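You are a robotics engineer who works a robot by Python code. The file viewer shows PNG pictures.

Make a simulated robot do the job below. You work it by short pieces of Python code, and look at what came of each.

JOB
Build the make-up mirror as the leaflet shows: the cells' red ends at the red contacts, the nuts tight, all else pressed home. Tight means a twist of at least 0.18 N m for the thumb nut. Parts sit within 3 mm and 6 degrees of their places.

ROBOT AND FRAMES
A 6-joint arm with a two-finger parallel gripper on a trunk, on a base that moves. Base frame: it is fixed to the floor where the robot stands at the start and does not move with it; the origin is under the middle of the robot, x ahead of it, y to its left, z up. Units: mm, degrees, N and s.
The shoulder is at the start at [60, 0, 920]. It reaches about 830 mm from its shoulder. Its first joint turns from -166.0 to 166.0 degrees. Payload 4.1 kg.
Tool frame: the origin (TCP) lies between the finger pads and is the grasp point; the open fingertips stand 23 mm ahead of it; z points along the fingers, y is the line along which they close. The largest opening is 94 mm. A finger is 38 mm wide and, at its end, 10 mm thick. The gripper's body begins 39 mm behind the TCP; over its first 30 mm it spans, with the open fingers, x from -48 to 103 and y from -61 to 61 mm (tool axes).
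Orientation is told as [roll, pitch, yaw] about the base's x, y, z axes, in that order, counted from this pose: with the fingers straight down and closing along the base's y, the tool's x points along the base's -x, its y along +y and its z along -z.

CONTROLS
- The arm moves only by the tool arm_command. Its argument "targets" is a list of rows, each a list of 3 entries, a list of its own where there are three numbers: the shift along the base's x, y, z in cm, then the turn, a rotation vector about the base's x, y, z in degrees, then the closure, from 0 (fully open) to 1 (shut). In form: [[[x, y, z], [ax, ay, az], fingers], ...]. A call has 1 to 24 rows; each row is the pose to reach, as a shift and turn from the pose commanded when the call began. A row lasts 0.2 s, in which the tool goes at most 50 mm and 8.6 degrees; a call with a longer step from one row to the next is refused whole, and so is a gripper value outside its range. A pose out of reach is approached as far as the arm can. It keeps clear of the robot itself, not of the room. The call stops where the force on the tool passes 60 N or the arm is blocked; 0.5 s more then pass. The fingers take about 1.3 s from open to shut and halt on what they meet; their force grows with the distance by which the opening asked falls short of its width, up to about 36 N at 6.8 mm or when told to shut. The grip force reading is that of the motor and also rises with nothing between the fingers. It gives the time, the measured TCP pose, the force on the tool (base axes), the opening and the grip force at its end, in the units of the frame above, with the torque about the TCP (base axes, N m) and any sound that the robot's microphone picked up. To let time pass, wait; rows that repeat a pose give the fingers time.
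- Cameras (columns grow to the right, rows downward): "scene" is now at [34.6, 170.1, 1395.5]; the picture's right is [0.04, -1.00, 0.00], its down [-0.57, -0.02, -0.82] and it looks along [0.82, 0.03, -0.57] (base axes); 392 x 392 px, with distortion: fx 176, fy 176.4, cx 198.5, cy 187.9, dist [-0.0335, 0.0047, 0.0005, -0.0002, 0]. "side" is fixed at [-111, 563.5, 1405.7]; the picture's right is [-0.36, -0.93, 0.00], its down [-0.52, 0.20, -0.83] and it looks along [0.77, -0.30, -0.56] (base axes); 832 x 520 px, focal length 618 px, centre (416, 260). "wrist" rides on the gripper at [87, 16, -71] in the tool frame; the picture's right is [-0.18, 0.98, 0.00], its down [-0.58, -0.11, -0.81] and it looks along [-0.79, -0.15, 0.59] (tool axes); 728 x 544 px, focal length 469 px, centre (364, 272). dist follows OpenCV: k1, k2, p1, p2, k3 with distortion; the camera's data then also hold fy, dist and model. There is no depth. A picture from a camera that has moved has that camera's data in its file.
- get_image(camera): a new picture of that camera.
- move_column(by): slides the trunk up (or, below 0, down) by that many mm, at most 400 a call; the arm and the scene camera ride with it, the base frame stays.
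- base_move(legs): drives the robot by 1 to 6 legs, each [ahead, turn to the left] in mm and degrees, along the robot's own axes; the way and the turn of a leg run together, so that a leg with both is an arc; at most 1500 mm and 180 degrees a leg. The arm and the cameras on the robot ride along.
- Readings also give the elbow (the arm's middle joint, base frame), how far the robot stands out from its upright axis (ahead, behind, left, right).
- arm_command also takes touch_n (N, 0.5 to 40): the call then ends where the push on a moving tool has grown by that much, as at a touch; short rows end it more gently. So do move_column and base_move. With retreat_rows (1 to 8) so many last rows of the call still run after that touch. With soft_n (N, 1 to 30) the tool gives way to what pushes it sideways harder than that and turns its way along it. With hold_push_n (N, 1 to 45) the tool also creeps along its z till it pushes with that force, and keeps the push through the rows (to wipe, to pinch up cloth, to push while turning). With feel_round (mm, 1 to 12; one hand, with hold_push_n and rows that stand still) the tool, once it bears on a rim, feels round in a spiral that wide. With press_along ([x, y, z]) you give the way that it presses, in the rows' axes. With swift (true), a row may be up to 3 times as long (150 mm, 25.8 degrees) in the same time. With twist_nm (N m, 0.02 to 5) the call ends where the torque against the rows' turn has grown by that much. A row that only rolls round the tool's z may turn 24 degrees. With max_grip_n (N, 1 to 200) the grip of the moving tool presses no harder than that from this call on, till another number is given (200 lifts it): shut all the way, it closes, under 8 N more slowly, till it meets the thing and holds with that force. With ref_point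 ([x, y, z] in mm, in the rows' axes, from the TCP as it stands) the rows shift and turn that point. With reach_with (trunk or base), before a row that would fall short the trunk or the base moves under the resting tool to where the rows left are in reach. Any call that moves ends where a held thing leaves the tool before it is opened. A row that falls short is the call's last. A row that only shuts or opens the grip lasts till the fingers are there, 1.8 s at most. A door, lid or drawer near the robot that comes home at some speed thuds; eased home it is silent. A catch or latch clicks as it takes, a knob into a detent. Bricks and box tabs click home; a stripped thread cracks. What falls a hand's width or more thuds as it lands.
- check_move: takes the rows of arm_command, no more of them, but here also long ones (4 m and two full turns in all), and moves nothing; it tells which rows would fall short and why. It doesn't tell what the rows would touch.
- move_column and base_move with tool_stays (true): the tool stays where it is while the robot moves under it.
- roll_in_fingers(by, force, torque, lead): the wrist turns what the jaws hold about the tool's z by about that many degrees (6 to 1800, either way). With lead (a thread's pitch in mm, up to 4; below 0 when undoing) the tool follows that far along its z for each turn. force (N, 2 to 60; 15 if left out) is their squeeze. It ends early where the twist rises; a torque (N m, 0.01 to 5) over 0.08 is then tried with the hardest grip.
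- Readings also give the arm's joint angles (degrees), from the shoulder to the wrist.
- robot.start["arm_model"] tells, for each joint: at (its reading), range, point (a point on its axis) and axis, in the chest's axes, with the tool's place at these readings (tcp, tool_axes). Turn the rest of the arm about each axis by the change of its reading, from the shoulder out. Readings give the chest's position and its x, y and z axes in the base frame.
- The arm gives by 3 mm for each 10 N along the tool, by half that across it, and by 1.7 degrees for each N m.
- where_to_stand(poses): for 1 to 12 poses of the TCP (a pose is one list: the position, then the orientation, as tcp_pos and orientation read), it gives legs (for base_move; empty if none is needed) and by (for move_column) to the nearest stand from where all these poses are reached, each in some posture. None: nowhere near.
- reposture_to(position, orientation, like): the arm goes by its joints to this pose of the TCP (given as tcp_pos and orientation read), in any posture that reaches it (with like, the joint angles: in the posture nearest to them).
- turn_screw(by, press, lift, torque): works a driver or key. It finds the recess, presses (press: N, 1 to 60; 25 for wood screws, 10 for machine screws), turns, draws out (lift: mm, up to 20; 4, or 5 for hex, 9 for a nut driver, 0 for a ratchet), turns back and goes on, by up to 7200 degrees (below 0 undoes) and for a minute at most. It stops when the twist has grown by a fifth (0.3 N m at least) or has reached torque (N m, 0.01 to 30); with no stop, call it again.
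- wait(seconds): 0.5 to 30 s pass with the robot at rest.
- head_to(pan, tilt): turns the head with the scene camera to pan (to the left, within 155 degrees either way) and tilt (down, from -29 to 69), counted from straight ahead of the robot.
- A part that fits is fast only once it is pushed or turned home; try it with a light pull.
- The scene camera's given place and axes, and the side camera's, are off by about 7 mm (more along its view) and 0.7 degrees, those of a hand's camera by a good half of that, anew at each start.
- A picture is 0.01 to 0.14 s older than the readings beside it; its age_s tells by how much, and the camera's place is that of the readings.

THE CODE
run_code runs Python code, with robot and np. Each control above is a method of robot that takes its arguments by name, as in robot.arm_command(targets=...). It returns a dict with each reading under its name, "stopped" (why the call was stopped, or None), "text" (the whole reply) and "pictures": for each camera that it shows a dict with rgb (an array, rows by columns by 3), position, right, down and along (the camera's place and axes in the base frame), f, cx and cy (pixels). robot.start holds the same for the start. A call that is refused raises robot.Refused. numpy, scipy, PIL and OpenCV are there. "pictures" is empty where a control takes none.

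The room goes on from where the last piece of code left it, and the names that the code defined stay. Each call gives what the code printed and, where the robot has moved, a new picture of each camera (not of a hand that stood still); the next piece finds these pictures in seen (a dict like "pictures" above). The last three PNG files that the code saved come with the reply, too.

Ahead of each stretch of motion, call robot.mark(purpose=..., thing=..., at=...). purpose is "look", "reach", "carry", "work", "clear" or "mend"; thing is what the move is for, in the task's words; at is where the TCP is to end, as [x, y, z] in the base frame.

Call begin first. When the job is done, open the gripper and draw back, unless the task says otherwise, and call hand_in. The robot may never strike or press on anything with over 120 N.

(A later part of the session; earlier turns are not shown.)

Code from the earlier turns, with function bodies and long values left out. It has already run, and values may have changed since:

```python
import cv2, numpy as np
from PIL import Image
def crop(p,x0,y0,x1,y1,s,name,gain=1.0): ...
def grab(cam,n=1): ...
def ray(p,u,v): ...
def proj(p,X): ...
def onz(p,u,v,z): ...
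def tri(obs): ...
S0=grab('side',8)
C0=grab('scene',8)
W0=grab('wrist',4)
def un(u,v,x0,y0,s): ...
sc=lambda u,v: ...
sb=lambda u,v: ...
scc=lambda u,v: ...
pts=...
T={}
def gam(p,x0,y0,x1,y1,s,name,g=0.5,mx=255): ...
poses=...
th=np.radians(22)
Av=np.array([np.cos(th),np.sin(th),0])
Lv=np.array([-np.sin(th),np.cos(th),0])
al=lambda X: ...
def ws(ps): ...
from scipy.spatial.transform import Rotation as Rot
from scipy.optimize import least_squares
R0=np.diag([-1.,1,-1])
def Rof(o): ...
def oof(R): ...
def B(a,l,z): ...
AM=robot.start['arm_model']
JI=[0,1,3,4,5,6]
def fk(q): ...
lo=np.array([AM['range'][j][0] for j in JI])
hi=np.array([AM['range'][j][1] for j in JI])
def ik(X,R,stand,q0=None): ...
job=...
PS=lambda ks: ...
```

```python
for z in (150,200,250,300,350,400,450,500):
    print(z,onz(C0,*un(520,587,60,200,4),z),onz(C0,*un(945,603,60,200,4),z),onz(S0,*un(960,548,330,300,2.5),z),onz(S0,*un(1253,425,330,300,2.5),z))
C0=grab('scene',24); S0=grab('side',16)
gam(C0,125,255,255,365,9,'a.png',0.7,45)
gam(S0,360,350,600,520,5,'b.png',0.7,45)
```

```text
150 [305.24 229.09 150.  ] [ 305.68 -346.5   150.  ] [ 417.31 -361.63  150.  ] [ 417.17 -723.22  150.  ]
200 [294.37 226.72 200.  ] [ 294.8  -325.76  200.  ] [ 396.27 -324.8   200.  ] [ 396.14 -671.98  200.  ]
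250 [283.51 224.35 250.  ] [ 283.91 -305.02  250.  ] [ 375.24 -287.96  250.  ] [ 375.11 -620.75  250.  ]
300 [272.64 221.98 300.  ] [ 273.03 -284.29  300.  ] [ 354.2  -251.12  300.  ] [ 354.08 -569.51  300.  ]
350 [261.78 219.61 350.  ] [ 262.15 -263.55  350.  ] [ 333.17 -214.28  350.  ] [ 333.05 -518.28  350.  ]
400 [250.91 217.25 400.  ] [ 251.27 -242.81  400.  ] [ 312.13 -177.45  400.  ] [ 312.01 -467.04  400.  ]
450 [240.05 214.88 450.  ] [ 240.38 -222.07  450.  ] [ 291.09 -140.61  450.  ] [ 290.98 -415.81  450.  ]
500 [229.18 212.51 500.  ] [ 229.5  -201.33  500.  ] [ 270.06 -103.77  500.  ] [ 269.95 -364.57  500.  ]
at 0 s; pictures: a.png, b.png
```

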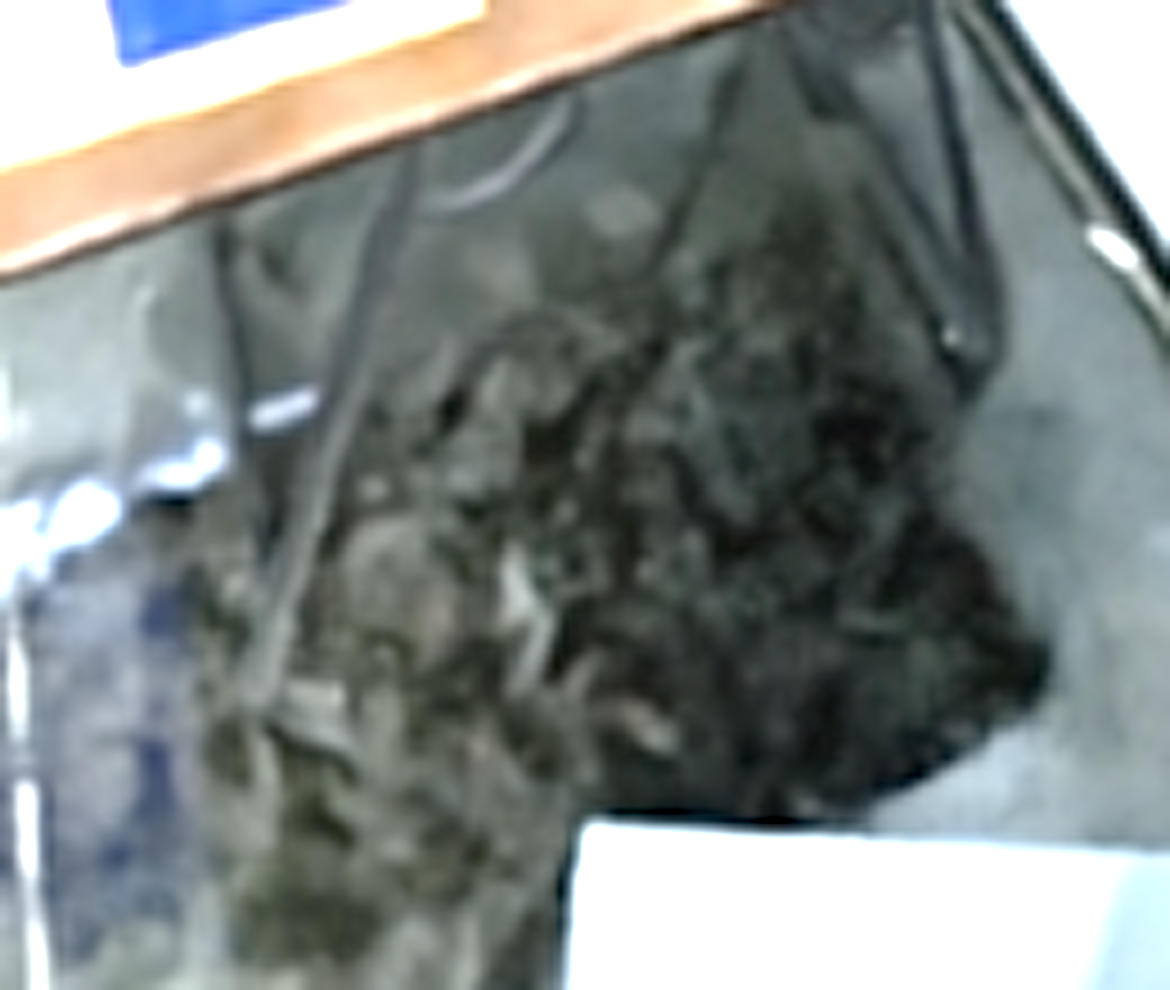

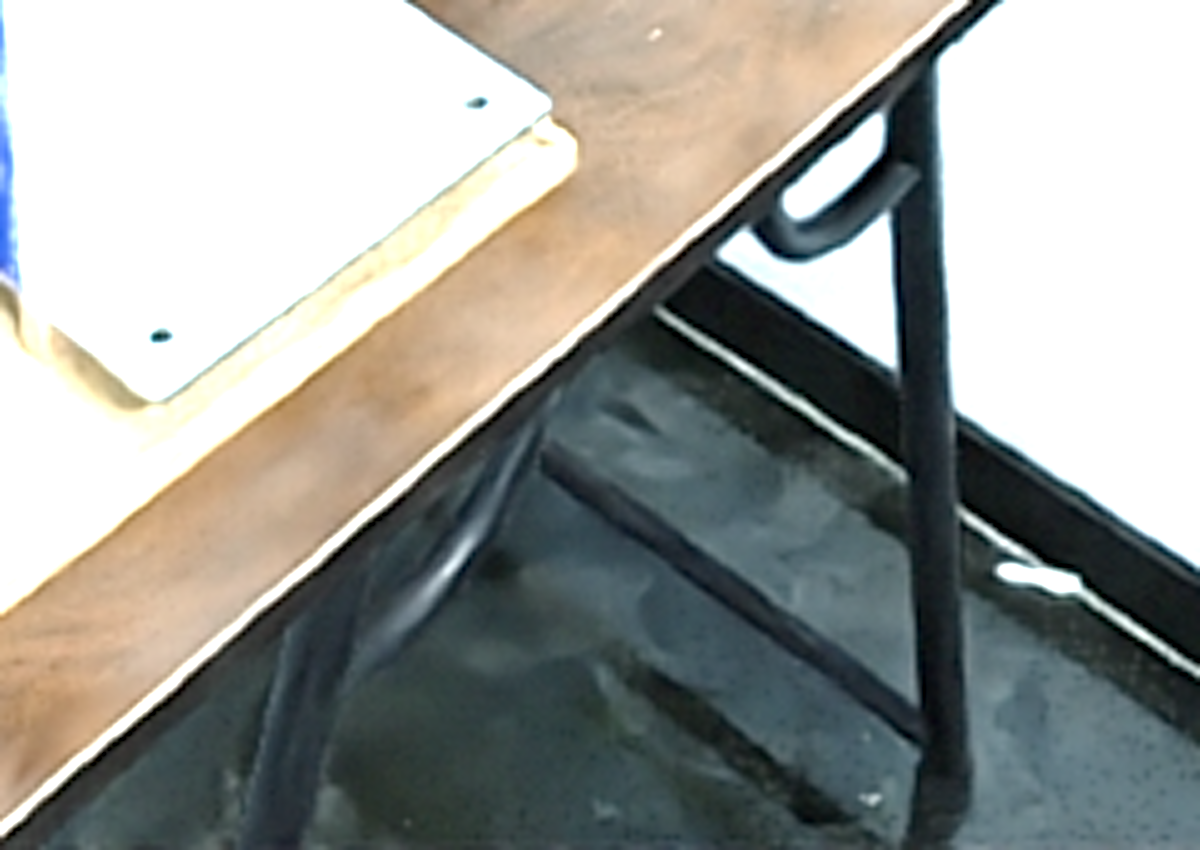

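```python
def st(r):
    ks=['stopped','time_s','tcp_pos','orientation','ft_force','ft_torque','finger_gap','grip_force']
    print({k:r.get(k) for k in ks}); 
    global LAST; LAST=r
    t=r.get('text','')
    extra=[l for l in t.split('\n') if not any(l.startswith(k) for k in ks+['joint angles','elbow','trunk travel','robot x','stands out','chest','head pan'])]
    if extra: print('  ',extra)
    print('   al',al(np.array(r['tcp_pos'])),'q',r.get('joint angles'))
tg=B(250,115,0); ch=np.degrees(np.arctan2(tg[1],tg[0])); d=np.hypot(*tg[:2])
h1=2*ch-22; turn=22-h1; arc=d*np.radians(abs(turn)/2)/np.sin(np.radians(abs(turn)/2))
print(h1,arc,turn)
robot.mark(purpose='reach',thing='cells',at=[float(v) for v in B(534,-112,1043)])
r=robot.base_move(legs=[[0,float(h1)],[float(arc),float(turn)]]); st(r); print(r['text'])
```

```text
71.40486045554263 283.89548818199813 -49.40486045554263
{'stopped': None, 'time_s': 5.8, 'tcp_pos': [538.1, 96.8, 1043.3], 'orientation': [0.0, 0.1, 21.8], 'ft_force': [1.0, -0.4, -0.4], 'ft_torque': [-0.02, 0.02, -0.03], 'finger_gap': 94.1, 'grip_force': 0.1}
   al [ 535.18 -111.82 1043.3 ] q [45.3, -10.2, 0.0, 108.7, 0.0, 81.5, -45.3]
time_s: 5.8
tcp_pos: [538.1, 96.8, 1043.3]
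orientation: [0.0, 0.1, 21.8]
ft_force: [1.0, -0.4, -0.4]
ft_torque: [-0.02, 0.02, -0.03]
finger_gap: 94.1
grip_force: 0.1
joint angles: [45.3, -10.2, 0.0, 108.7, 0.0, 81.5, -45.3]
elbow: [226.2, 230.8, 1233.4]
trunk travel left (down, up): [-350.0, 240.0]
robot x, y, heading: [191.1, 201.0, 21.9]
stands out: [337.0, 257.0, 280.0, 288.0]
chest position: [188.2, 201.2, 920.0]
chest axes: [[0.9278, 0.3732, -0.0002], [-0.3732, 0.9278, 0.0], [0.0002, 0.0001, 1.0]]
head pan, tilt: [2.3, 35.0]
at 6 s; pictures: scene, wrist, side
```

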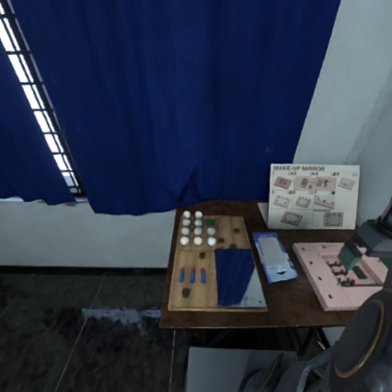

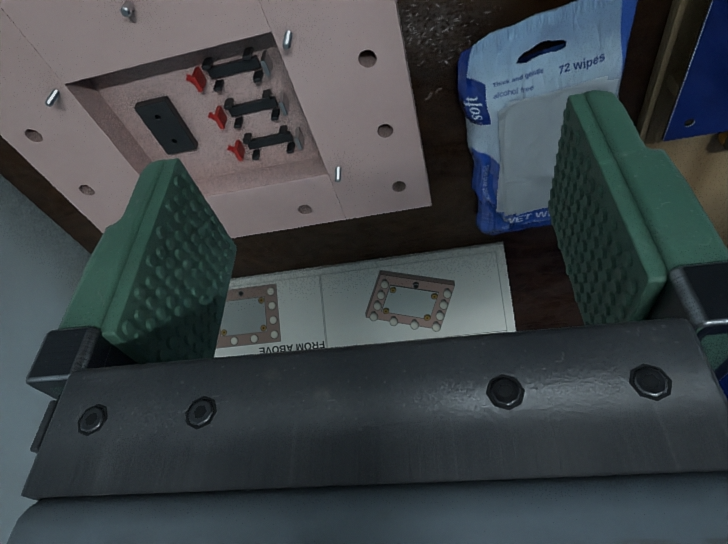

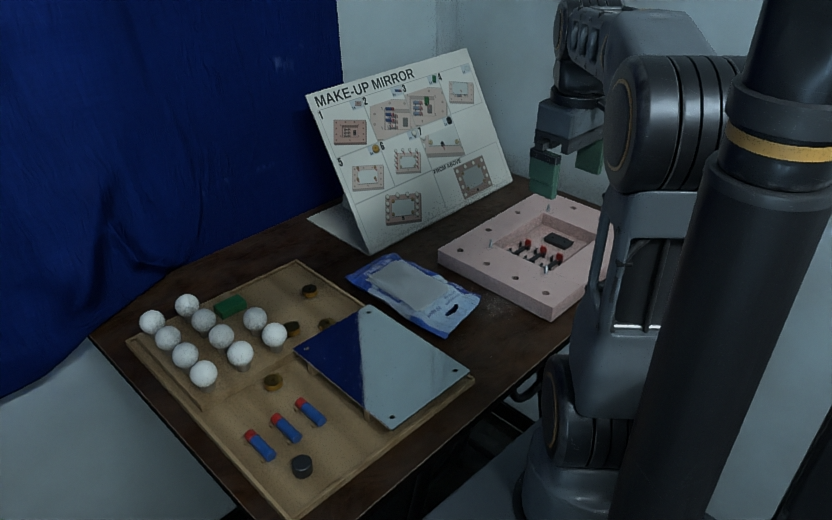

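```python
V={}
def snap(name,cams=('wrist',),n=6):
    for c in cams:
        p=grab(c,n); p['tcp']=np.array(LAST['tcp_pos']); p['ori']=np.array(LAST['orientation']); p['cam']=c
        V[name+('' if c=='wrist' else '_'+c)]=p
for nm,p,c in(('s',W0,'wrist'),('s_side',S0,'side'),('s_scene',C0,'scene')):
    p['tcp']=np.array(robot.start['tcp_pos']);p['ori']=np.zeros(3);p['cam']=c;V[nm]=p
snap('w1',('wrist','side','scene'),10)
def show(p,x0,y0,x1,y1,s,name,g=0.7,mx=170,grid=None,marks=None):
    if isinstance(p,str): p=V[p]
    im=p['f32'] if 'f32' in p else p['rgb'].astype(np.float32)
    c=cv2.resize(im[y0:y1,x0:x1],None,fx=s,fy=s,interpolation=cv2.INTER_CUBIC)
    c=np.ascontiguousarray((255*np.clip(c/mx,0,1)**g).astype(np.uint8))
    if grid:
        for x in range((x0//grid+1)*grid,x1,grid):
            X=int((x-x0+.5)*s); cv2.line(c,(X,0),(X,8),(255,255,0),1); cv2.putText(c,str(x),(X-12,20),0,.4,(255,255,0),1)
        for y in range((y0//grid+1)*grid,y1,grid):
            Y=int((y-y0+.5)*s); cv2.line(c,(0,Y),(8,Y),(255,255,0),1); cv2.putText(c,str(y),(10,Y+4),0,.4,(255,255,0),1)
    if marks is not None:
        for u,v in marks:
            if abs(u)<5000 and abs(v)<5000: cv2.drawMarker(c,(int(round((u-x0+.5)*s-.5)),int(round((v-y0+.5)*s-.5))),(0,255,0),cv2.MARKER_CROSS,7,1)
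    Image.fromarray(c).save(name)
show('w1',110,20,350,200,5,'a.png')
show('w1',0,0,450,260,3,'b.png')
for k in V: 
    p=V[k]
    if p['cam']=='wrist':
        R=Rof(p['ori']); print(k,R.T@(p['position']-p['tcp']),np.round(R.T@p['right'],4).tolist(),np.round(R.T@p['along'],4).tolist())
```

```text
s [ 88.   16.4 -71.3] [-0.1834, 0.983, -0.001] [-0.7928, -0.1473, 0.5914]
w1 [ 89.65  16.1  -70.84] [-0.1825, 0.9831, -0.0004] [-0.7934, -0.147, 0.5907]
at 6 s; pictures: a.png, b.png
```

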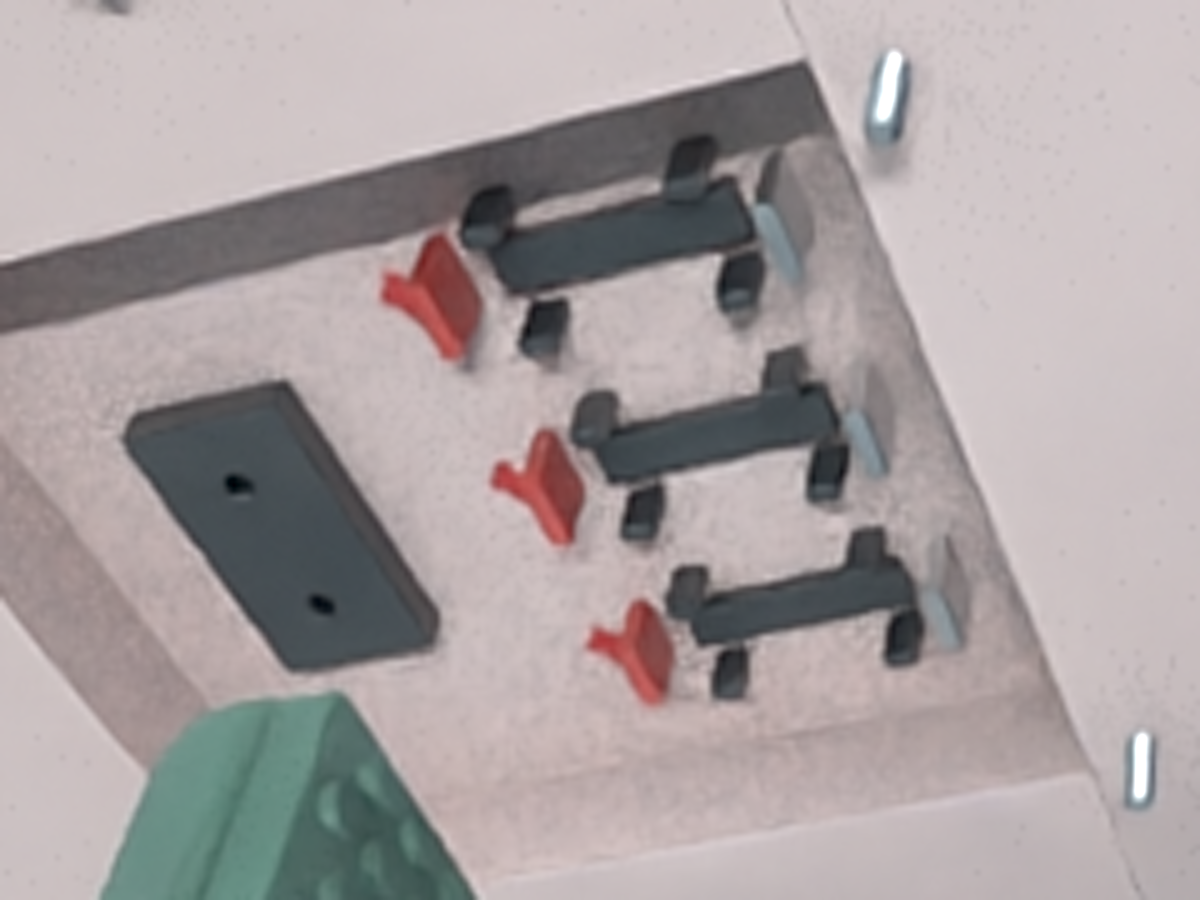

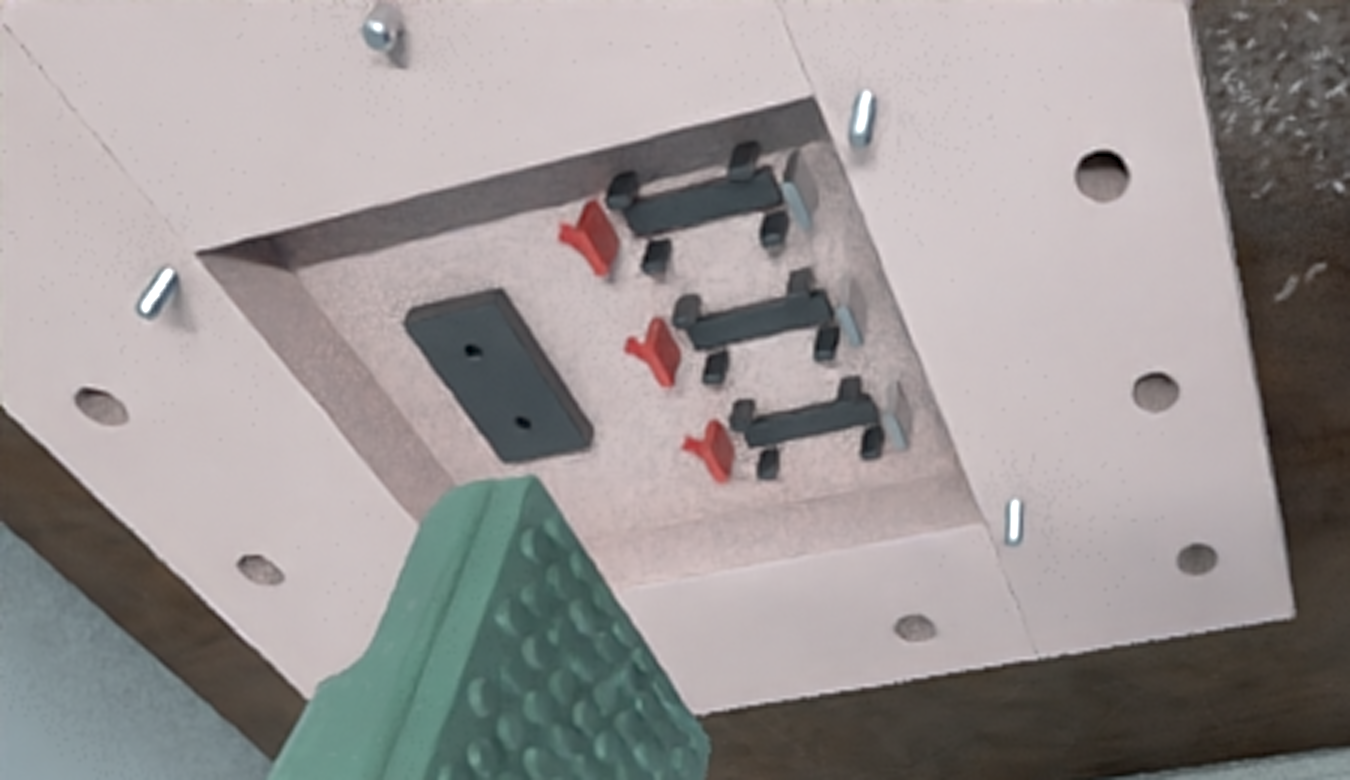

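```python
from scipy.ndimage import map_coordinates, gaussian_filter
def fit_ell(view,u,v,r0,r1,sign=1,n=48,angs=None,ch=None,sig=0.6):
    p=V[view]; g=p['f32'].mean(2) if ch is None else p['f32']@np.array(ch,np.float32)
    g=gaussian_filter(g,sig)
    for it in range(2):
        E=[]
        for t in (np.linspace(0,2*np.pi,n,endpoint=False) if angs is None else np.radians(angs)):
            rs=np.arange(r0,r1,0.1); pr=map_coordinates(g,[v+rs*np.sin(t),u+rs*np.cos(t)],order=3,prefilter=False,mode='nearest')
            d=sign*np.gradient(pr); i=np.argmax(d); E.append((u+rs[i]*np.cos(t),v+rs[i]*np.sin(t)))
        E=np.array(E,np.float32); e=cv2.fitEllipse(E); 
        if angs is None: u,v=e[0]
    return np.array(e[0]),e[1],E
OBS={}
def ob(view,name,u,v,s=0.4): OBS[(view,name)]=(float(u),float(v),s)
for nm,(u,v,r) in {'hL2':(1102,176,9),'hL3':(1156,391,7.5),'hL4':(1196,558,6),'hF2':(915,628,6),'hR2':(101,406,8),'hR3':(261,569,7)}.items():
    c,ax,E=fit_ell('w1',*un(u,v,0,0,3),r*.55,r*1.5); print(nm,c,np.round(ax,1)); ob('w1',nm,*c,0.3)
for nm,(u,v) in {'hL1':(627,614),'hL2':(476,540),'hL3':(332,467),'hL4':(200,401),'hF2':(343,298),'hF3':(489,211),'hR4':(640,140),'hR3':(766,189),'hR2':(904,242),'hR1':(1047,297)}.items():
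    c,ax,E=fit_ell('s_side',*un(u,v,420,170,5),.8,5); print(nm,c,np.round(ax,1),np.round(un(u,v,420,170,5),1)); ob('s_side',nm,*c,0.35)
for nm,(u,v) in {'fFL':(1294,615),'wNL':(816,97),'wNR':(196,254),'wFL':(981,523)}.items(): ob('w1',nm,*un(u,v,0,0,3),0.6)
for nm,(u,v) in {'fFL':(90,400),'fFR':(610,96),'fNR':(1155,302),'fNL':(665,687),'wNR':(899,326),'wFR':(614,216),'wFL':(362,371)}.items(): ob('s_side',nm,*un(u,v,420,170,5),0.6)
for k in ['hL2','hL3','hL4','hF2','hR2','hR3','fFL','wNR','wFL']:
    X,e=tri([(V[v],*OBS[(v,k)][:2]) for v in('w1','s_side')]); print(k,al(X),e)
show('s',440,240,600,345,7,'a.png')
show('w1',20,80,728,400,2,'b.png',mx=130,grid=50)
```

```text
hL2 [366.98  58.28] [17.4 18.3]
hL3 [384.73 130.28] [13.3 15.7]
hL4 [398.54 185.99] [10.4 13.6]
hF2 [304.61 209.  ] [ 9.2 13.9]
hR2 [ 33.34 135.2 ] [10.5 19.5]
hR3 [ 86.22 189.66] [ 9.  16.3]
hL1 [545.24 292.56] [4.1 7.1] [545.  292.4]
hL2 [514.93 277.54] [3.7 6.7] [514.8 277.6]
hL3 [486.31 263.21] [3.4 6.9] [486. 263.]
hL4 [459.74 249.95] [3.3 6.7] [459.6 249.8]
hF2 [488.31 229.45] [3.1 6. ] [488.2 229.2]
hF3 [517.27 212.01] [3.  5.4] [517.4 211.8]
hR4 [547.4  197.61] [2.1 5.8] [547.6 197.6]
hR3 [573.12 207.58] [2.6 5.2] [572.8 207.4]
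hR2 [600.39 218.18] [2.7 6.1] [600.4 218. ]
hR1 [629.15 229.17] [2.6 5.9] [629. 229.]
hL2 [ 604.76 -125.39  815.38] [4.9, 4.9]
hL3 [ 662.82 -121.75  817.01] [4.1, 4.1]
hL4 [ 720.7  -118.34  818.09] [3.5, 3.5]
hF2 [ 728.52 -202.9   822.01] [3.7, 3.7]
hR2 [ 610.93 -381.14  823.91] [7.0, 7.0]
hR3 [ 661.28 -367.39  832.81] [5.6, 5.6]
fFL [749.89 -92.82 816.54] [3.5, 3.5]
wNR [ 580.89 -332.61  820.34] [6.6, 6.6]
wFL [ 695.74 -174.96  818.07] [4.0, 4.0]
at 6 s; pictures: a.png, b.png
```

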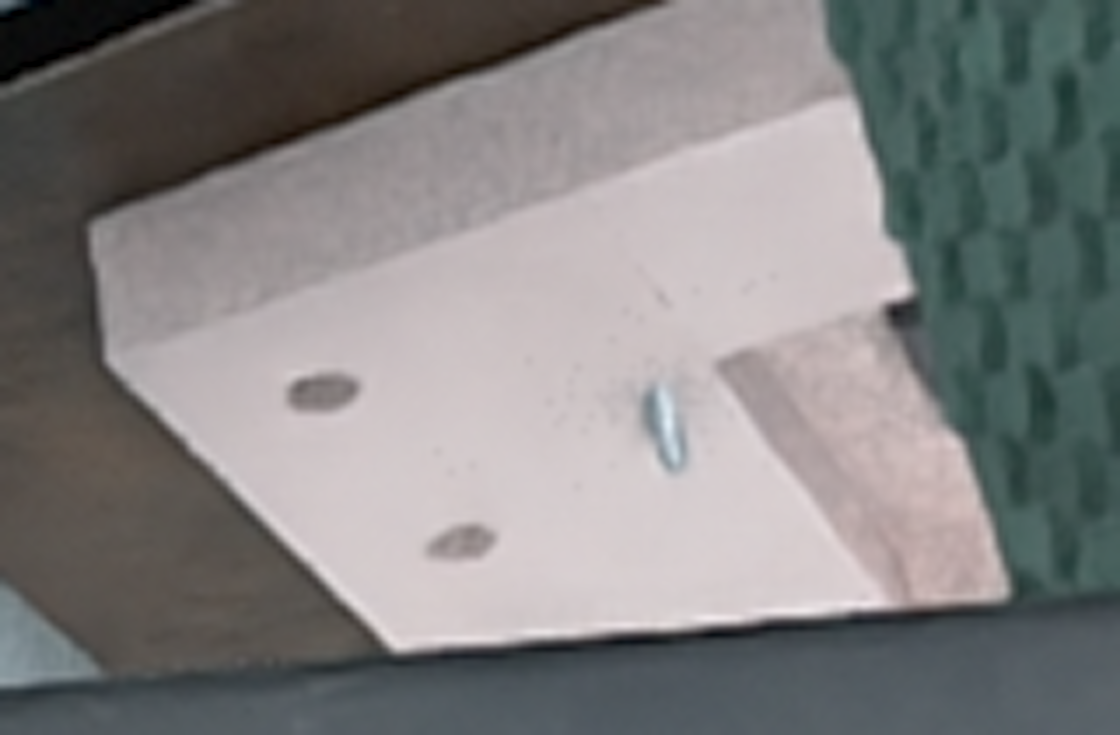

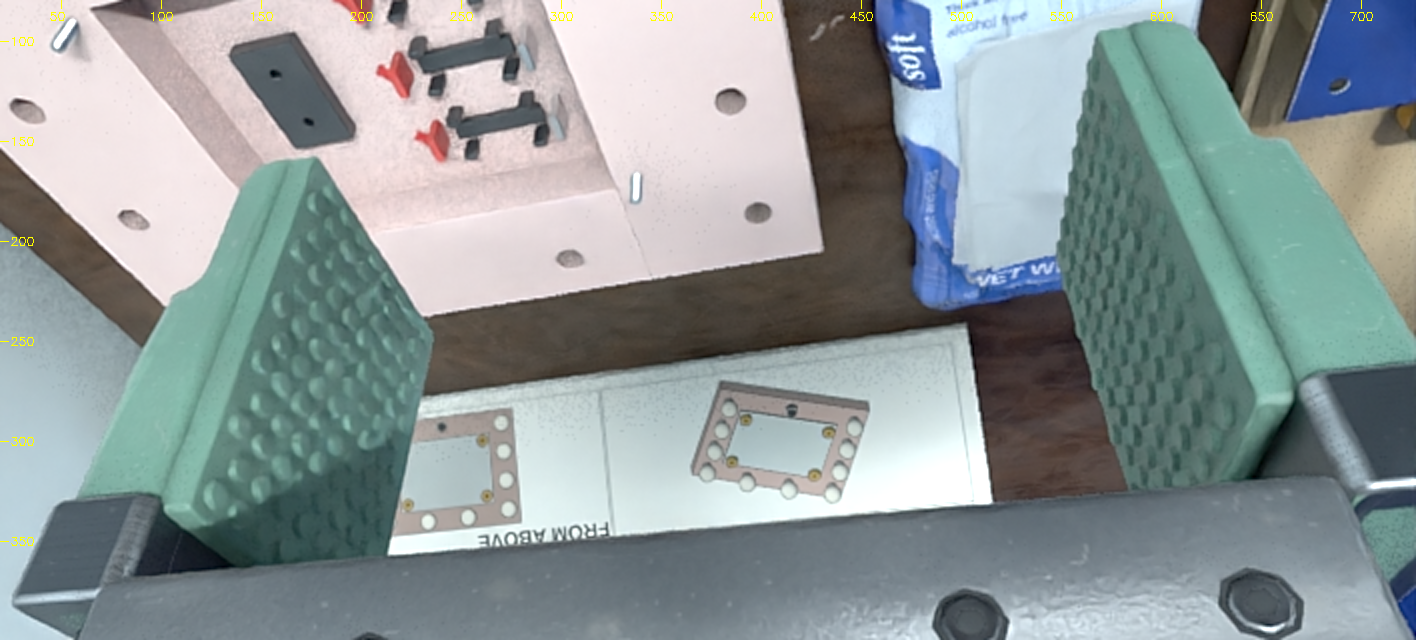

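```python
for nm,(u,v,r) in {'hR1':(323,392,4),'hR2':(461,542,4)}.items():
    c,ax,E=fit_ell('s',*un(u,v,440,240,7),1.5,7); print(nm,c,ax); ob('s',nm,*c,0.3)
ob('s','fNR',*un(104,360,440,240,7),.6); ob('s','wNR',*un(716,364,440,240,7),.6)
# tool-frame camera
Rt=np.array([[-0.183,0.9831,-0.0007],[0,0,0],[-0.7931,-0.1472,0.591]]);Rt[2]/=np.linalg.norm(Rt[2]);Rt[0]-=Rt[2]*(Rt[0]@Rt[2]);Rt[0]/=np.linalg.norm(Rt[0]);Rt[1]=np.cross(Rt[2],Rt[0])
WC0=(np.array([87.,16,-71]),Rt)
def toolcam(x=np.zeros(6)):
    R=WC0[1]@Rot.from_rotvec(np.radians(x[3:6])).as_matrix().T
    return dict(position=WC0[0]+x[:3],right=R[0],down=R[1],along=R[2],f=469.,cx=364.,cy=272.)
tc=toolcam()
F=[[19,-47,23],[-19,-47,23],[19,47,23],[-19,47,23],[19,-47,-23],[19,47,-23],[19,-57,23],[19,57,23],[0,0,0]]
m=proj(tc,F);print(m)
show('w1',20,130,260,380,4,'a.png',mx=110,grid=20,marks=m)
show('w1',520,70,728,340,4,'b.png',mx=110,grid=20,marks=m)
```

```text
hR1 [485.63 295.66] (5.384392261505127, 10.525733947753906)
hR2 [505.59 317.08] (4.8482136726379395, 9.749375343322754)
[[168.29 155.6 ]
 [229.8  248.7 ]
 [555.55  94.58]
 [536.95 210.82]
 [110.35 311.09]
 [622.74 256.39]
 [132.33 161.27]
 [602.85  87.12]
 [364.58 251.34]]
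at 6 s; pictures: a.png, b.png
```

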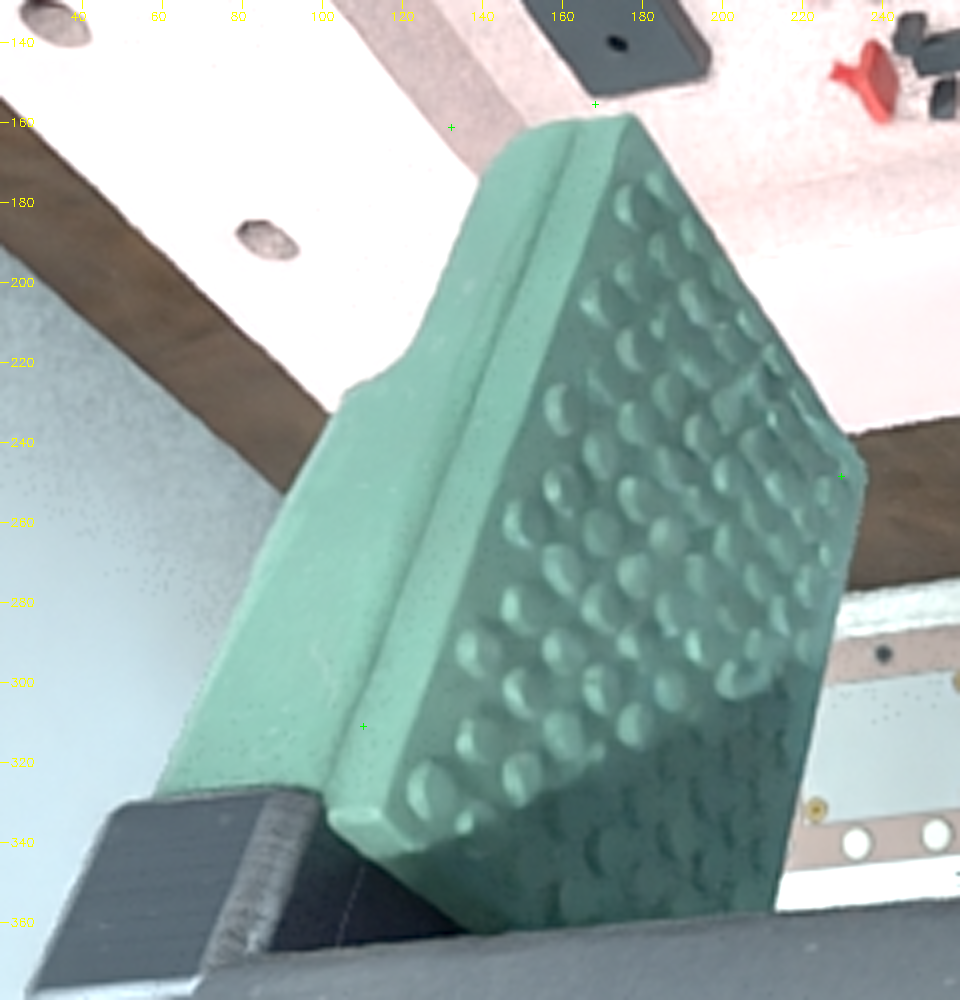

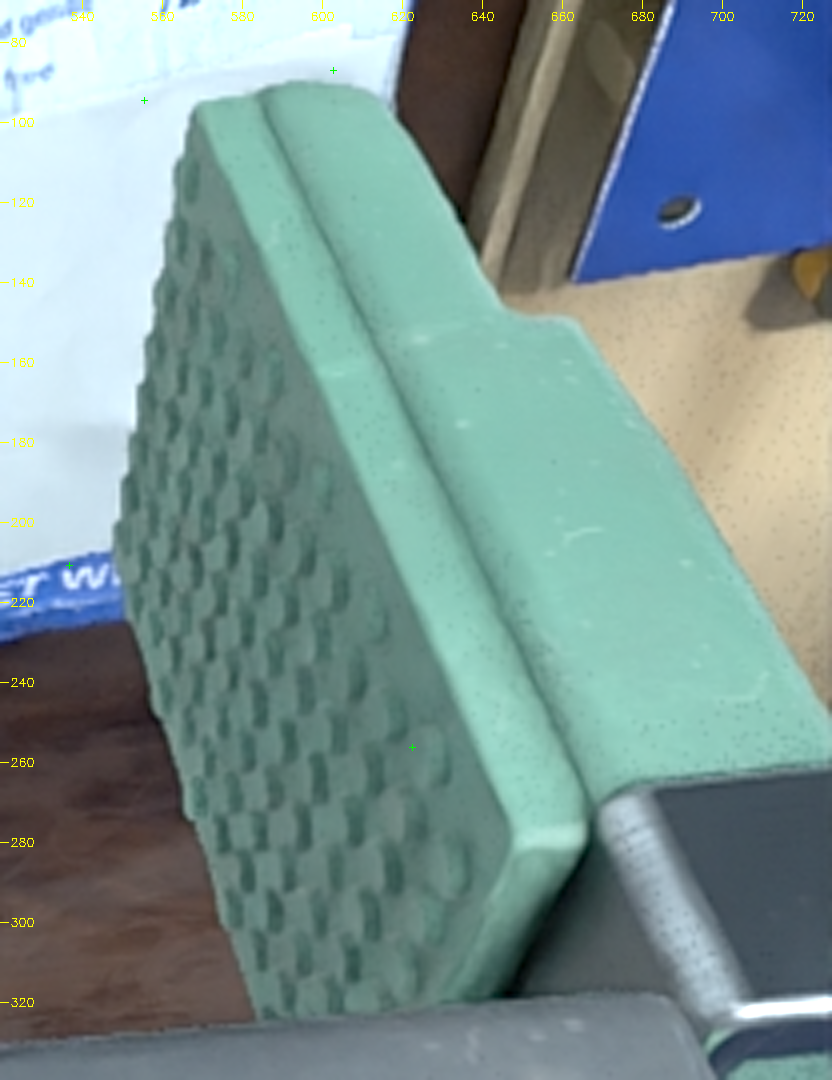

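```python
# symmetric gripper features: name -> (pixel at -y, pixel at +y, prior xyz, sigma xyz)
TOOLF={'tipN':((177.5,157.5),(568.5,95),(18.7,47.3,22.7),(.7,.6,.7)),
       'tipF':((236,246),(547.5,206),(-18.7,47.3,22.7),(.7,.6,.7)),
       'rear':((115.5,333),(647,279),(18.7,47.3,-27),(.7,.6,10))}
PTS={}
for (v,k) in OBS:
    if k not in PTS:
        p=V[v]; PTS[k]=onz(p,*OBS[(v,k)][:2],822)
TOP={k for k in PTS}
PLANES={'top':[TOP,822.]}
CAL={'w':np.zeros(6),'side':np.zeros(6),'scene':np.zeros(6),'odo':np.zeros(3)}; VN={}
STARTV={'s','s_scene'}
def mkcam(v,cal,vn):
    p=V[v]
    if p['cam']=='wrist':
        t=toolcam(cal['w']); R=Rot.from_rotvec(np.radians(vn[3:6])).as_matrix()@Rof(p['ori']); X=p['tcp']+vn[:3]
        c=dict(t,position=X+R@t['position'],right=R@t['right'],down=R@t['down'],along=R@t['along'])
    else:
        x=cal[p['cam']]; q=S0 if p['cam']=='side' else p
        M=np.array([q['right'],q['down'],q['along']]); M=Rot.from_matrix(M).as_matrix()
        M2=Rot.from_rotvec(np.radians(x[3:6])).as_matrix()@M
        c={k:q[k] for k in('f','cx','cy','fy','dist') if k in q}
        c.update(position=q['position']+M.T@x[:3]+(vn[:3] if p['cam']=='scene' else 0),right=M2[0],down=M2[1],along=M2[2])
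    if v in STARTV:
        o=cal['odo']; Rz=Rot.from_euler('z',o[2],degrees=True).as_matrix()
        for k in('position','right','down','along'): c[k]=Rz@c[k]
        c['position']=c['position']+[o[0],o[1],0]
    return c
def cam(v): return mkcam(v,CAL,VN.get(v,np.zeros(6)))
EXTRA=[]
def BA(verbose=True):
    names=sorted({k for v,k in OBS}); views=sorted({v for v,k in OBS}); pl=list(PLANES); tf=list(TOOLF)
    for k in names:
        if k not in PTS:
            o=[(cam(v),*OBS[(v,kk)][:2]) for v,kk in OBS if kk==k]
            PTS[k]=tri(o)[0] if len(o)>1 else onz(*o[0],810)
    byv={v:([names.index(k) for vv,k in OBS if vv==v],np.array([OBS[(vv,k)] for vv,k in OBS if vv==v])) for v in views}
    x0=np.concatenate([CAL['w'],CAL['side'],CAL['scene'],CAL['odo']]+[VN.get(v,np.zeros(6)) for v in views]+[PTS[k] for k in names]+[[PLANES[k][1] for k in pl]]+[TOOLF[k][2] for k in tf]).astype(float)
    nv=len(views);n=len(names)
    def unp(x):
        cal={'w':x[:6],'side':x[6:12],'scene':x[12:18],'odo':x[18:21]};i=21
        vn=x[i:i+6*nv].reshape(-1,6);i+=6*nv;Pp=x[i:i+3*n].reshape(-1,3);i+=3*n
        return cal,vn,Pp,x[i:i+len(pl)],x[i+len(pl):].reshape(-1,3)
    Pi=np.array([PTS[k] for k in names])
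    def f(x):
        cal,vn,Pp,zs,tp=unp(x); r=[cal['w']/[3,3,3,.4,.4,.4],cal['side']/[6,6,10,.6,.6,.6],cal['scene']/[6,6,10,.6,.6,.6],cal['odo']/[2,2,.2],(vn/[.3,.3,.3,.06,.06,.06]).ravel(),((Pp-Pi)/200).ravel()]
        for j,v in enumerate(views):
            idx,o=byv[v]; r.append(((proj(mkcam(v,cal,vn[j]),Pp[idx])-o[:,:2])/o[:,2:3]).ravel())
        for j,k in enumerate(pl):
            r.append(np.array([(Pp[names.index(m),2]-zs[j])/.1 for m in sorted(PLANES[k][0]) if m in names]))
        t=toolcam(cal['w'])
        for j,k in enumerate(tf):
            a,b,pr,sg=TOOLF[k]; r.append(((proj(t,[tp[j]*[1,-1,1],tp[j]])-[a,b])/1.0).ravel()); r.append((tp[j]-pr)/sg)
        D=dict(zip(names,Pp))
        for e in EXTRA: r.append(np.atleast_1d(e(D,dict(zip(pl,zs)))).ravel())
        return np.concatenate(r)
    s=least_squares(f,x0,loss='soft_l1',f_scale=2.,x_scale='jac',max_nfev=40)
    cal,vn,Pp,zs,tp=unp(s.x); CAL.update(cal); VN.update(dict(zip(views,vn))); PTS.update(dict(zip(names,Pp)))
    for j,k in enumerate(pl): PLANES[k][1]=zs[j]
    sd=np.sqrt(np.diag(np.linalg.inv(s.jac.T@s.jac))); sc_,_,sP,sz,_=unp(sd)
    global SDP; SDP=dict(zip(names,sP))
    print('cost',round(s.cost,1),'w',cal['w'],'sd',sc_['w'],'\nside',cal['side'],'odo',cal['odo'],'planes',dict(zip(pl,zs.round(2).tolist())),sz)
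    for v in views:
        idx,o=byv[v]; e=proj(cam(v),Pp[idx])-o[:,:2]
        bad=[(names[i],ee.round(1).tolist()) for i,ee,ss in zip(idx,e,o[:,2]) if np.abs(ee).max()>2.5*ss]
        if verbose or bad: print(' ',v,'rms',np.sqrt((e**2).mean()).round(2),VN[v],bad)
    return tp
print(BA())
for k in PTS: print(k,al(PTS[k]),SDP[k])
```

```text
cost 4.6 w [-0.06 -1.78 -1.05  0.1   0.22  0.3 ] sd [0.76 0.49 0.96 0.15 0.23 0.17] 
side [-1.09 -3.   10.25 -0.03  0.42 -0.2 ] odo [-0.68 -0.33 -0.05] planes {'top': 809.08} [2.72]
  s rms 0.14 [-0.02 -0.01 -0.04 -0.01  0.01 -0.  ] []
  s_side rms 0.15 [-0.  0.  0.  0. -0. -0.] []
  w1 rms 0.07 [ 0.    0.01  0.04 -0.   -0.01  0.  ] []
[[ 18.42  47.55  22.43]
 [-18.26  47.48  23.04]
 [ 18.61  47.08 -28.44]]
hL2 [ 615.23 -128.46  809.07] [1.56 0.87 2.72]
hL3 [ 675.3  -125.76  809.08] [1.91 1.06 2.72]
hL4 [ 735.41 -123.02  809.08] [2.29 1.26 2.73]
hF2 [ 747.42 -212.59  809.08] [2.63 1.24 2.73]
hR2 [ 627.17 -398.71  809.08] [2.45 2.29 2.73]
hR3 [ 687.15 -396.18  809.08] [2.85 2.18 2.73]
hL1 [ 555.01 -130.81  809.08] [1.72 1.3  2.73]
hF3 [ 752.07 -303.24  809.08] [3.22 1.87 2.73]
hR4 [ 747.56 -393.58  809.08] [3.52 2.35 2.73]
hR1 [ 567.14 -401.93  809.08] [2.23 2.27 2.72]
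fFL [764.   -96.7  809.07] [2.48 1.51 2.73]
wNL [ 586.04 -185.93  809.08] [1.57 0.97 2.73]
wNR [ 593.37 -343.77  809.09] [2.09 1.98 2.72]
wFL [ 710.06 -181.43  809.07] [2.35 1.2  2.73]
fFR [ 779.44 -416.38  809.08] [4.32 2.91 2.73]
fNR [ 538.35 -428.71  809.07] [2.29 2.47 2.72]
fNL [ 524.49 -108.9   809.08] [1.96 1.62 2.73]
wFR [ 716.32 -335.93  809.08] [3.52 2.4  2.73]
at 6 s; pictures: none, as the robot has not moved
```

```python
def vert(v,top_px,bot_px,ztop):
    c=cam(v); X=onz(c,*top_px,ztop); zs=np.arange(-60,60,.1); e=np.linalg.norm(proj(c,X+np.outer(zs,[0,0,1]))-bot_px,axis=1); i=e.argmin(); return round(zs[i],1),round(e[i],1)
zt=PLANES['top'][1]
print('frame h',vert('s',un(104,360,440,240,7),un(89,222,440,240,7),zt),vert('s_side',un(665,687,420,170,5),un(655,760,420,170,5),zt))
print('well d',vert('w1',un(196,254,0,0,3),un(298,270,0,0,3),zt),vert('w1',un(816,97,0,0,3),un(831,142,0,0,3),zt),vert('s_side',un(614,216,420,170,5),un(610,268,420,170,5),zt))
print('stud h',vert('w1',un(166,276,0,0,3),un(146,311,0,0,3),zt),vert('w1',un(1016,504,0,0,3),un(1013,540,0,0,3),zt))
wa=lambda u,v:(cam('w1'),*un(u,v,110,20,5)); sS=lambda u,v:(cam('s_side'),*un(u,v,420,170,5))
for nm,o in {'red1':(wa(425,297),sS(695,420)),'red2':(wa(537,487),sS(616,384)),'red3':(wa(632,652),sS(538,351)),'sockc':(wa(270,533),sS(694,346))}.items():
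    X,e=tri(o);print(nm,al(X),e)
zf=zt-24
for nm,(u,v,z) in {'bed1a':(503,268,zf+3),'bed1b':(744,210,zf+3),'bed2a':(605,460,zf+3),'bed2b':(829,410,zf+3),'bed3a':(697,627,zf+3),'bed3b':(909,585,zf+3),
  'clipNr':(483,232,zf+13),'clipFr':(539,345,zf+13),'clipNl':(686,186,zf+13),'clipFl':(737,294,zf+13),'sil1':(778,243,zf+17),'red1':(425,297,zf+17),'sh1':(238,484,zf+4),'sh2':(321,604,zf+4)}.items():
    print(nm,al(onz(*wa(u,v),z)))
cs=cam('s_side')
for k,z in {'cell1':793,'cell2':793,'cell3':793,'knob':793,'green':793,'b3':818,'b0':818,'mir_FL':800,'mir_FR':800,'mir_NL':800,'mir_NR':800,'nutA':788}.items():
    print(k,al(onz(cs,*pts[k][1][1:],z)))
show('w1_side',280,290,490,445,6,'a.png',mx=130)
show('w1_scene',160,195,330,335,7,'b.png',mx=170)
```

```text
frame h (np.float64(-28.4), np.float64(0.5)) (np.float64(-29.1), np.float64(0.1))
well d (np.float64(-15.7), np.float64(31.2)) (np.float64(16.4), np.float64(8.4)) (np.float64(-23.3), np.float64(0.5))
stud h (np.float64(13.6), np.float64(1.1)) (np.float64(14.8), np.float64(0.4))
red1 [ 616.28 -256.95  796.01] [2.4, 2.4]
red2 [ 649.95 -255.21  796.16] [2.4, 2.4]
red3 [ 685.23 -254.9   794.15] [2.6, 2.6]
sockc [ 651.74 -304.6   791.16] [1.4, 1.4]
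bed1a [ 615.81 -247.68  788.08]
bed1b [ 614.07 -208.99  788.08]
bed2a [ 649.62 -246.43  788.08]
bed2b [ 647.84 -208.01  788.08]
bed3a [ 683.58 -244.62  788.08]
bed3b [ 682.15 -206.08  788.08]
clipNr [ 605.03 -243.42  798.08]
clipFr [ 623.13 -243.34  798.08]
clipNl [ 604.12 -212.28  798.08]
clipFl [ 620.99 -211.32  798.08]
sil1 [ 612.54 -201.29  802.08]
red1 [ 610.67 -254.34  802.08]
sh1 [ 641.9  -306.14  789.08]
sh2 [ 666.2  -305.06  789.08]
cell1 [618.24 355.13 793.  ]
cell2 [618.45 317.32 793.  ]
cell3 [620.47 279.2  793.  ]
knob [557.37 335.94 793.  ]
green [893.66 243.24 793.  ]
b3 [908.45 359.7  818.  ]
b0 [754.06 355.79 818.  ]
mir_FL [730.09 231.71 800.  ]
mir_FR [735.89  84.72 800.  ]
mir_NL [522.38 228.79 800.  ]
mir_NR [524.03  79.56 800.  ]
nutA [704.99 283.05 788.  ]
at 6 s; pictures: a.png, b.png
```

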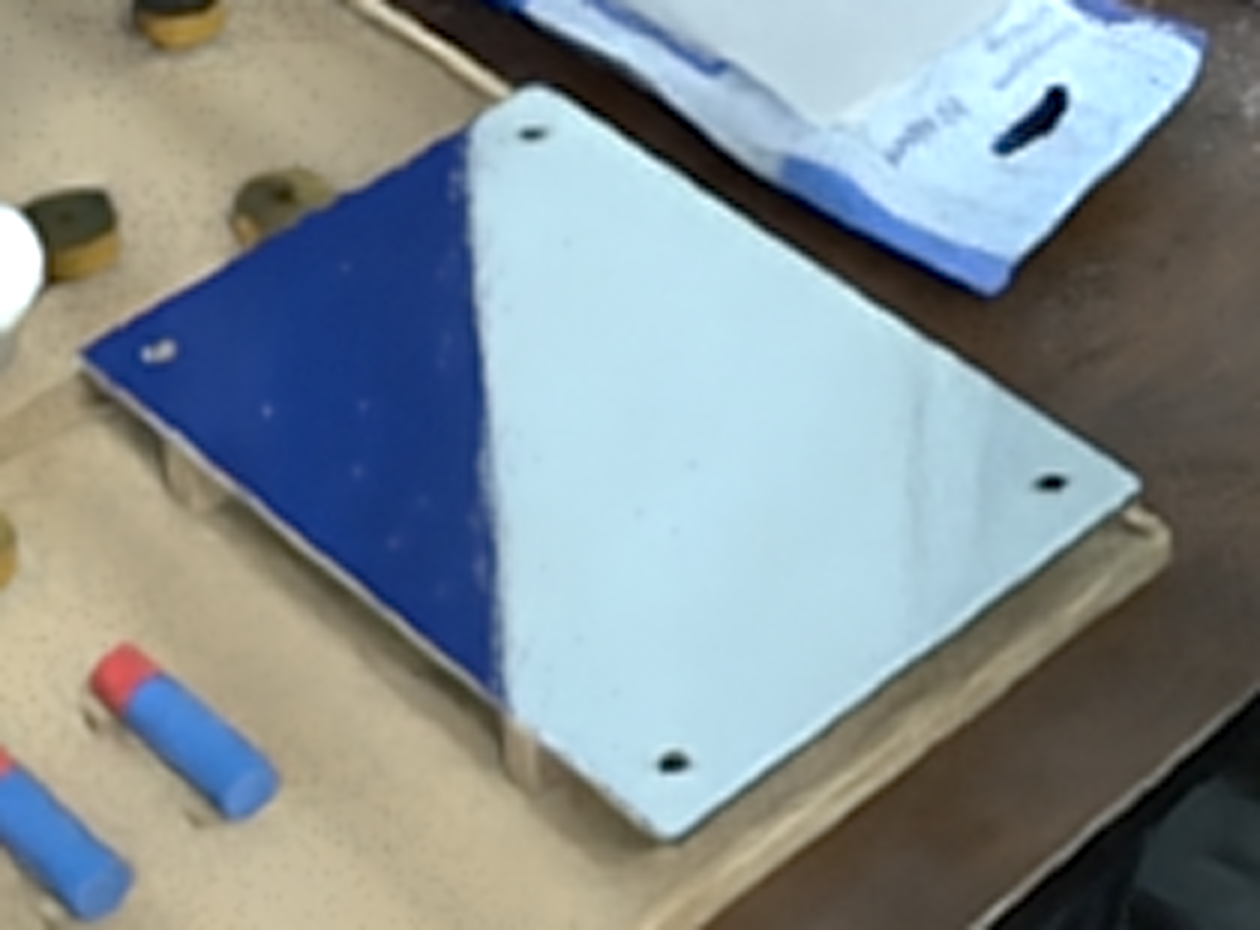

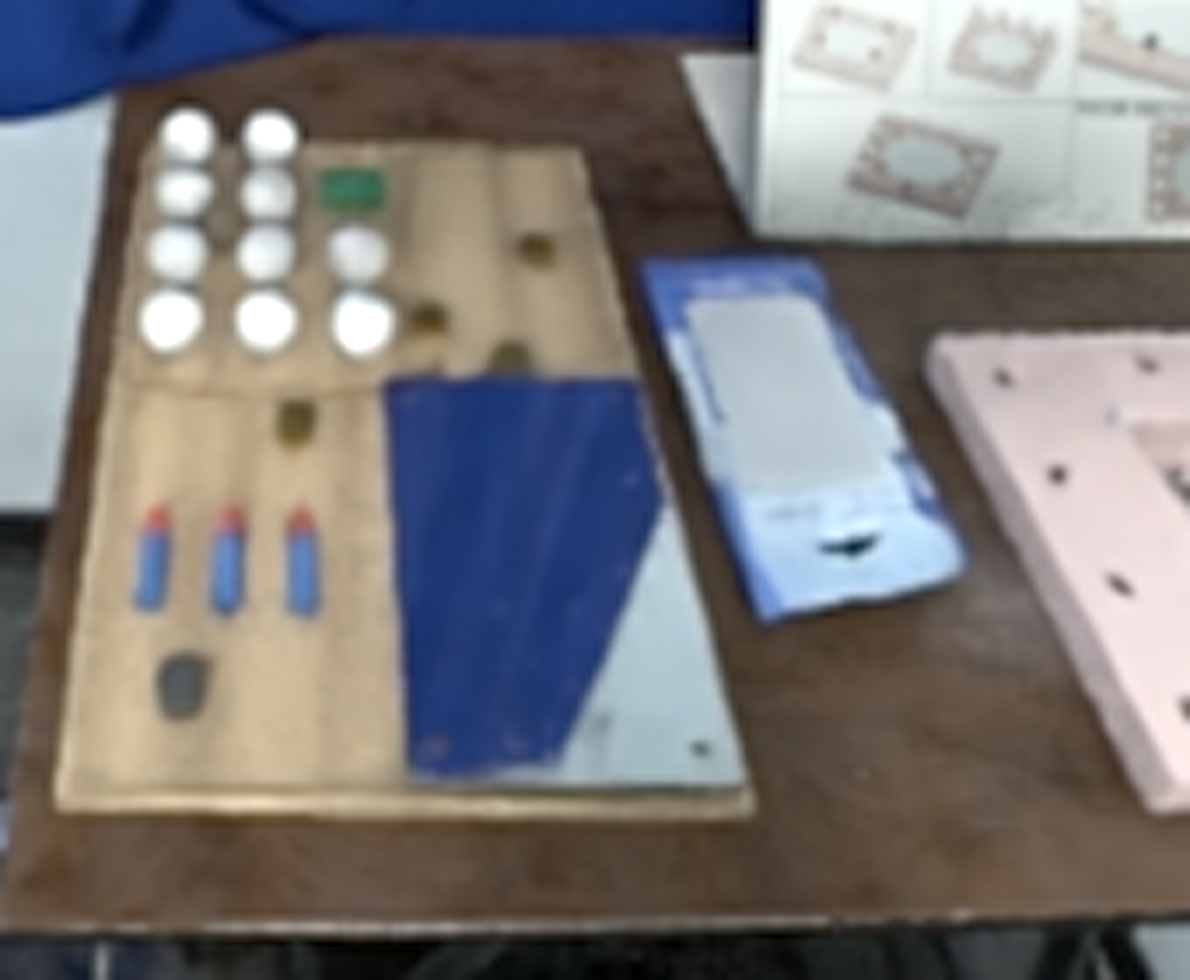

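```python
from scipy.interpolate import PchipInterpolator
GR=[0.0]
def clo(gap): return float(np.clip(1-gap/94.,0,1))
def cur(): return np.array(LAST['tcp_pos'],float),Rof(LAST['orientation'])
def rows_for(wps,step=42.,astep=7.5,nmin=2,base=None,ease=True):
    """wps: list of (pos, ori or None, closure or None); smooth path through them"""
    X0,Rc=base if base is not None else cur()
    K=[np.r_[np.zeros(6),GR[0]]]
    for X,o,g in wps:
        if o is None: rv=K[-1][3:6]
        else:
            Rw=o if np.ndim(o)==2 else Rof(o); rv=np.degrees(Rot.from_matrix(Rw@Rc.T).as_rotvec())
        K.append(np.r_[np.array(X)-X0,rv,K[-1][6] if g is None else g])
    K=np.array(K); d=np.diff(K,axis=0)
    L=np.maximum(np.maximum(np.linalg.norm(d[:,:3],axis=1)/step,np.linalg.norm(d[:,3:6],axis=1)/astep),1e-3)
    s=np.r_[0,np.cumsum(L)]
    f=PchipInterpolator(s,K) if len(K)>2 else (lambda t:K[0]+np.outer(t/s[-1],K[1]-K[0]))
    n=max(nmin,int(np.ceil(s[-1])))
    while True:
        if ease and n>=4:
            w=np.ones(n); w[0]=.55; w[-1]=.4; w[-2]=.8
        else: w=np.ones(n)
        t=np.cumsum(w)/w.sum()*s[-1]; Q=f(t); dd=np.diff(np.vstack([K[0],Q]),axis=0)
        Rs=Rot.from_rotvec(np.radians(np.vstack([K[0],Q])[:,3:6])); da=np.degrees((Rs[1:]*Rs[:-1].inv()).magnitude())
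        if np.linalg.norm(dd[:,:3],axis=1).max()<=min(49,step*1.17) and da.max()<=min(8.5,astep*1.14): break
        n+=1
    return [[(q[:3]/10).tolist(),q[3:6].tolist(),float(np.clip(q[6],0,1))] for q in Q]
def go(wps,step=42.,astep=7.5,nmin=2,hold=0,base=None,ease=True,**kw):
    rows=rows_for(wps,step,astep,nmin,base,ease); rows+= [rows[-1]]*hold
    assert len(rows)<=24,len(rows)
    r=robot.arm_command(targets=rows,**kw); GR[0]=rows[-1][2]; st(r); return r
def grip(g,**kw):
    r=robot.arm_command(targets=[[[0,0,0],[0,0,0],g]],**kw); GR[0]=g; st(r); return r
def mark(purpose,thing,X): robot.mark(purpose=purpose,thing=thing,at=[round(float(v),1) for v in X])
mark('reach','cell',B(622,278,812))
r=go([(B(600,100,945),[0,0,22],clo(70)),(B(598,278,872),[0,0,22],clo(40))])
snap('c3h',('wrist','side'))
show('c3h',150,0,728,330,2.2,'a.png',mx=150,grid=50)
```

```text
{'stopped': None, 'time_s': 8.5, 'tcp_pos': [448.9, 481.1, 870.1], 'orientation': [-0.5, -0.1, 21.8], 'ft_force': [0.2, 0.2, -0.5], 'ft_torque': [0.01, 0.02, 0.01], 'finger_gap': 39.5, 'grip_force': 0.1}
   ["joints allow a turn about the tool's z of: [140.0, -200.0]"]
   al [596.44 277.91 870.1 ] q [-30.0, 1.6, 0.0, 127.3, -0.5, 51.2, 30.3]
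at 8 s; pictures: scene, wrist, side, a.png
```

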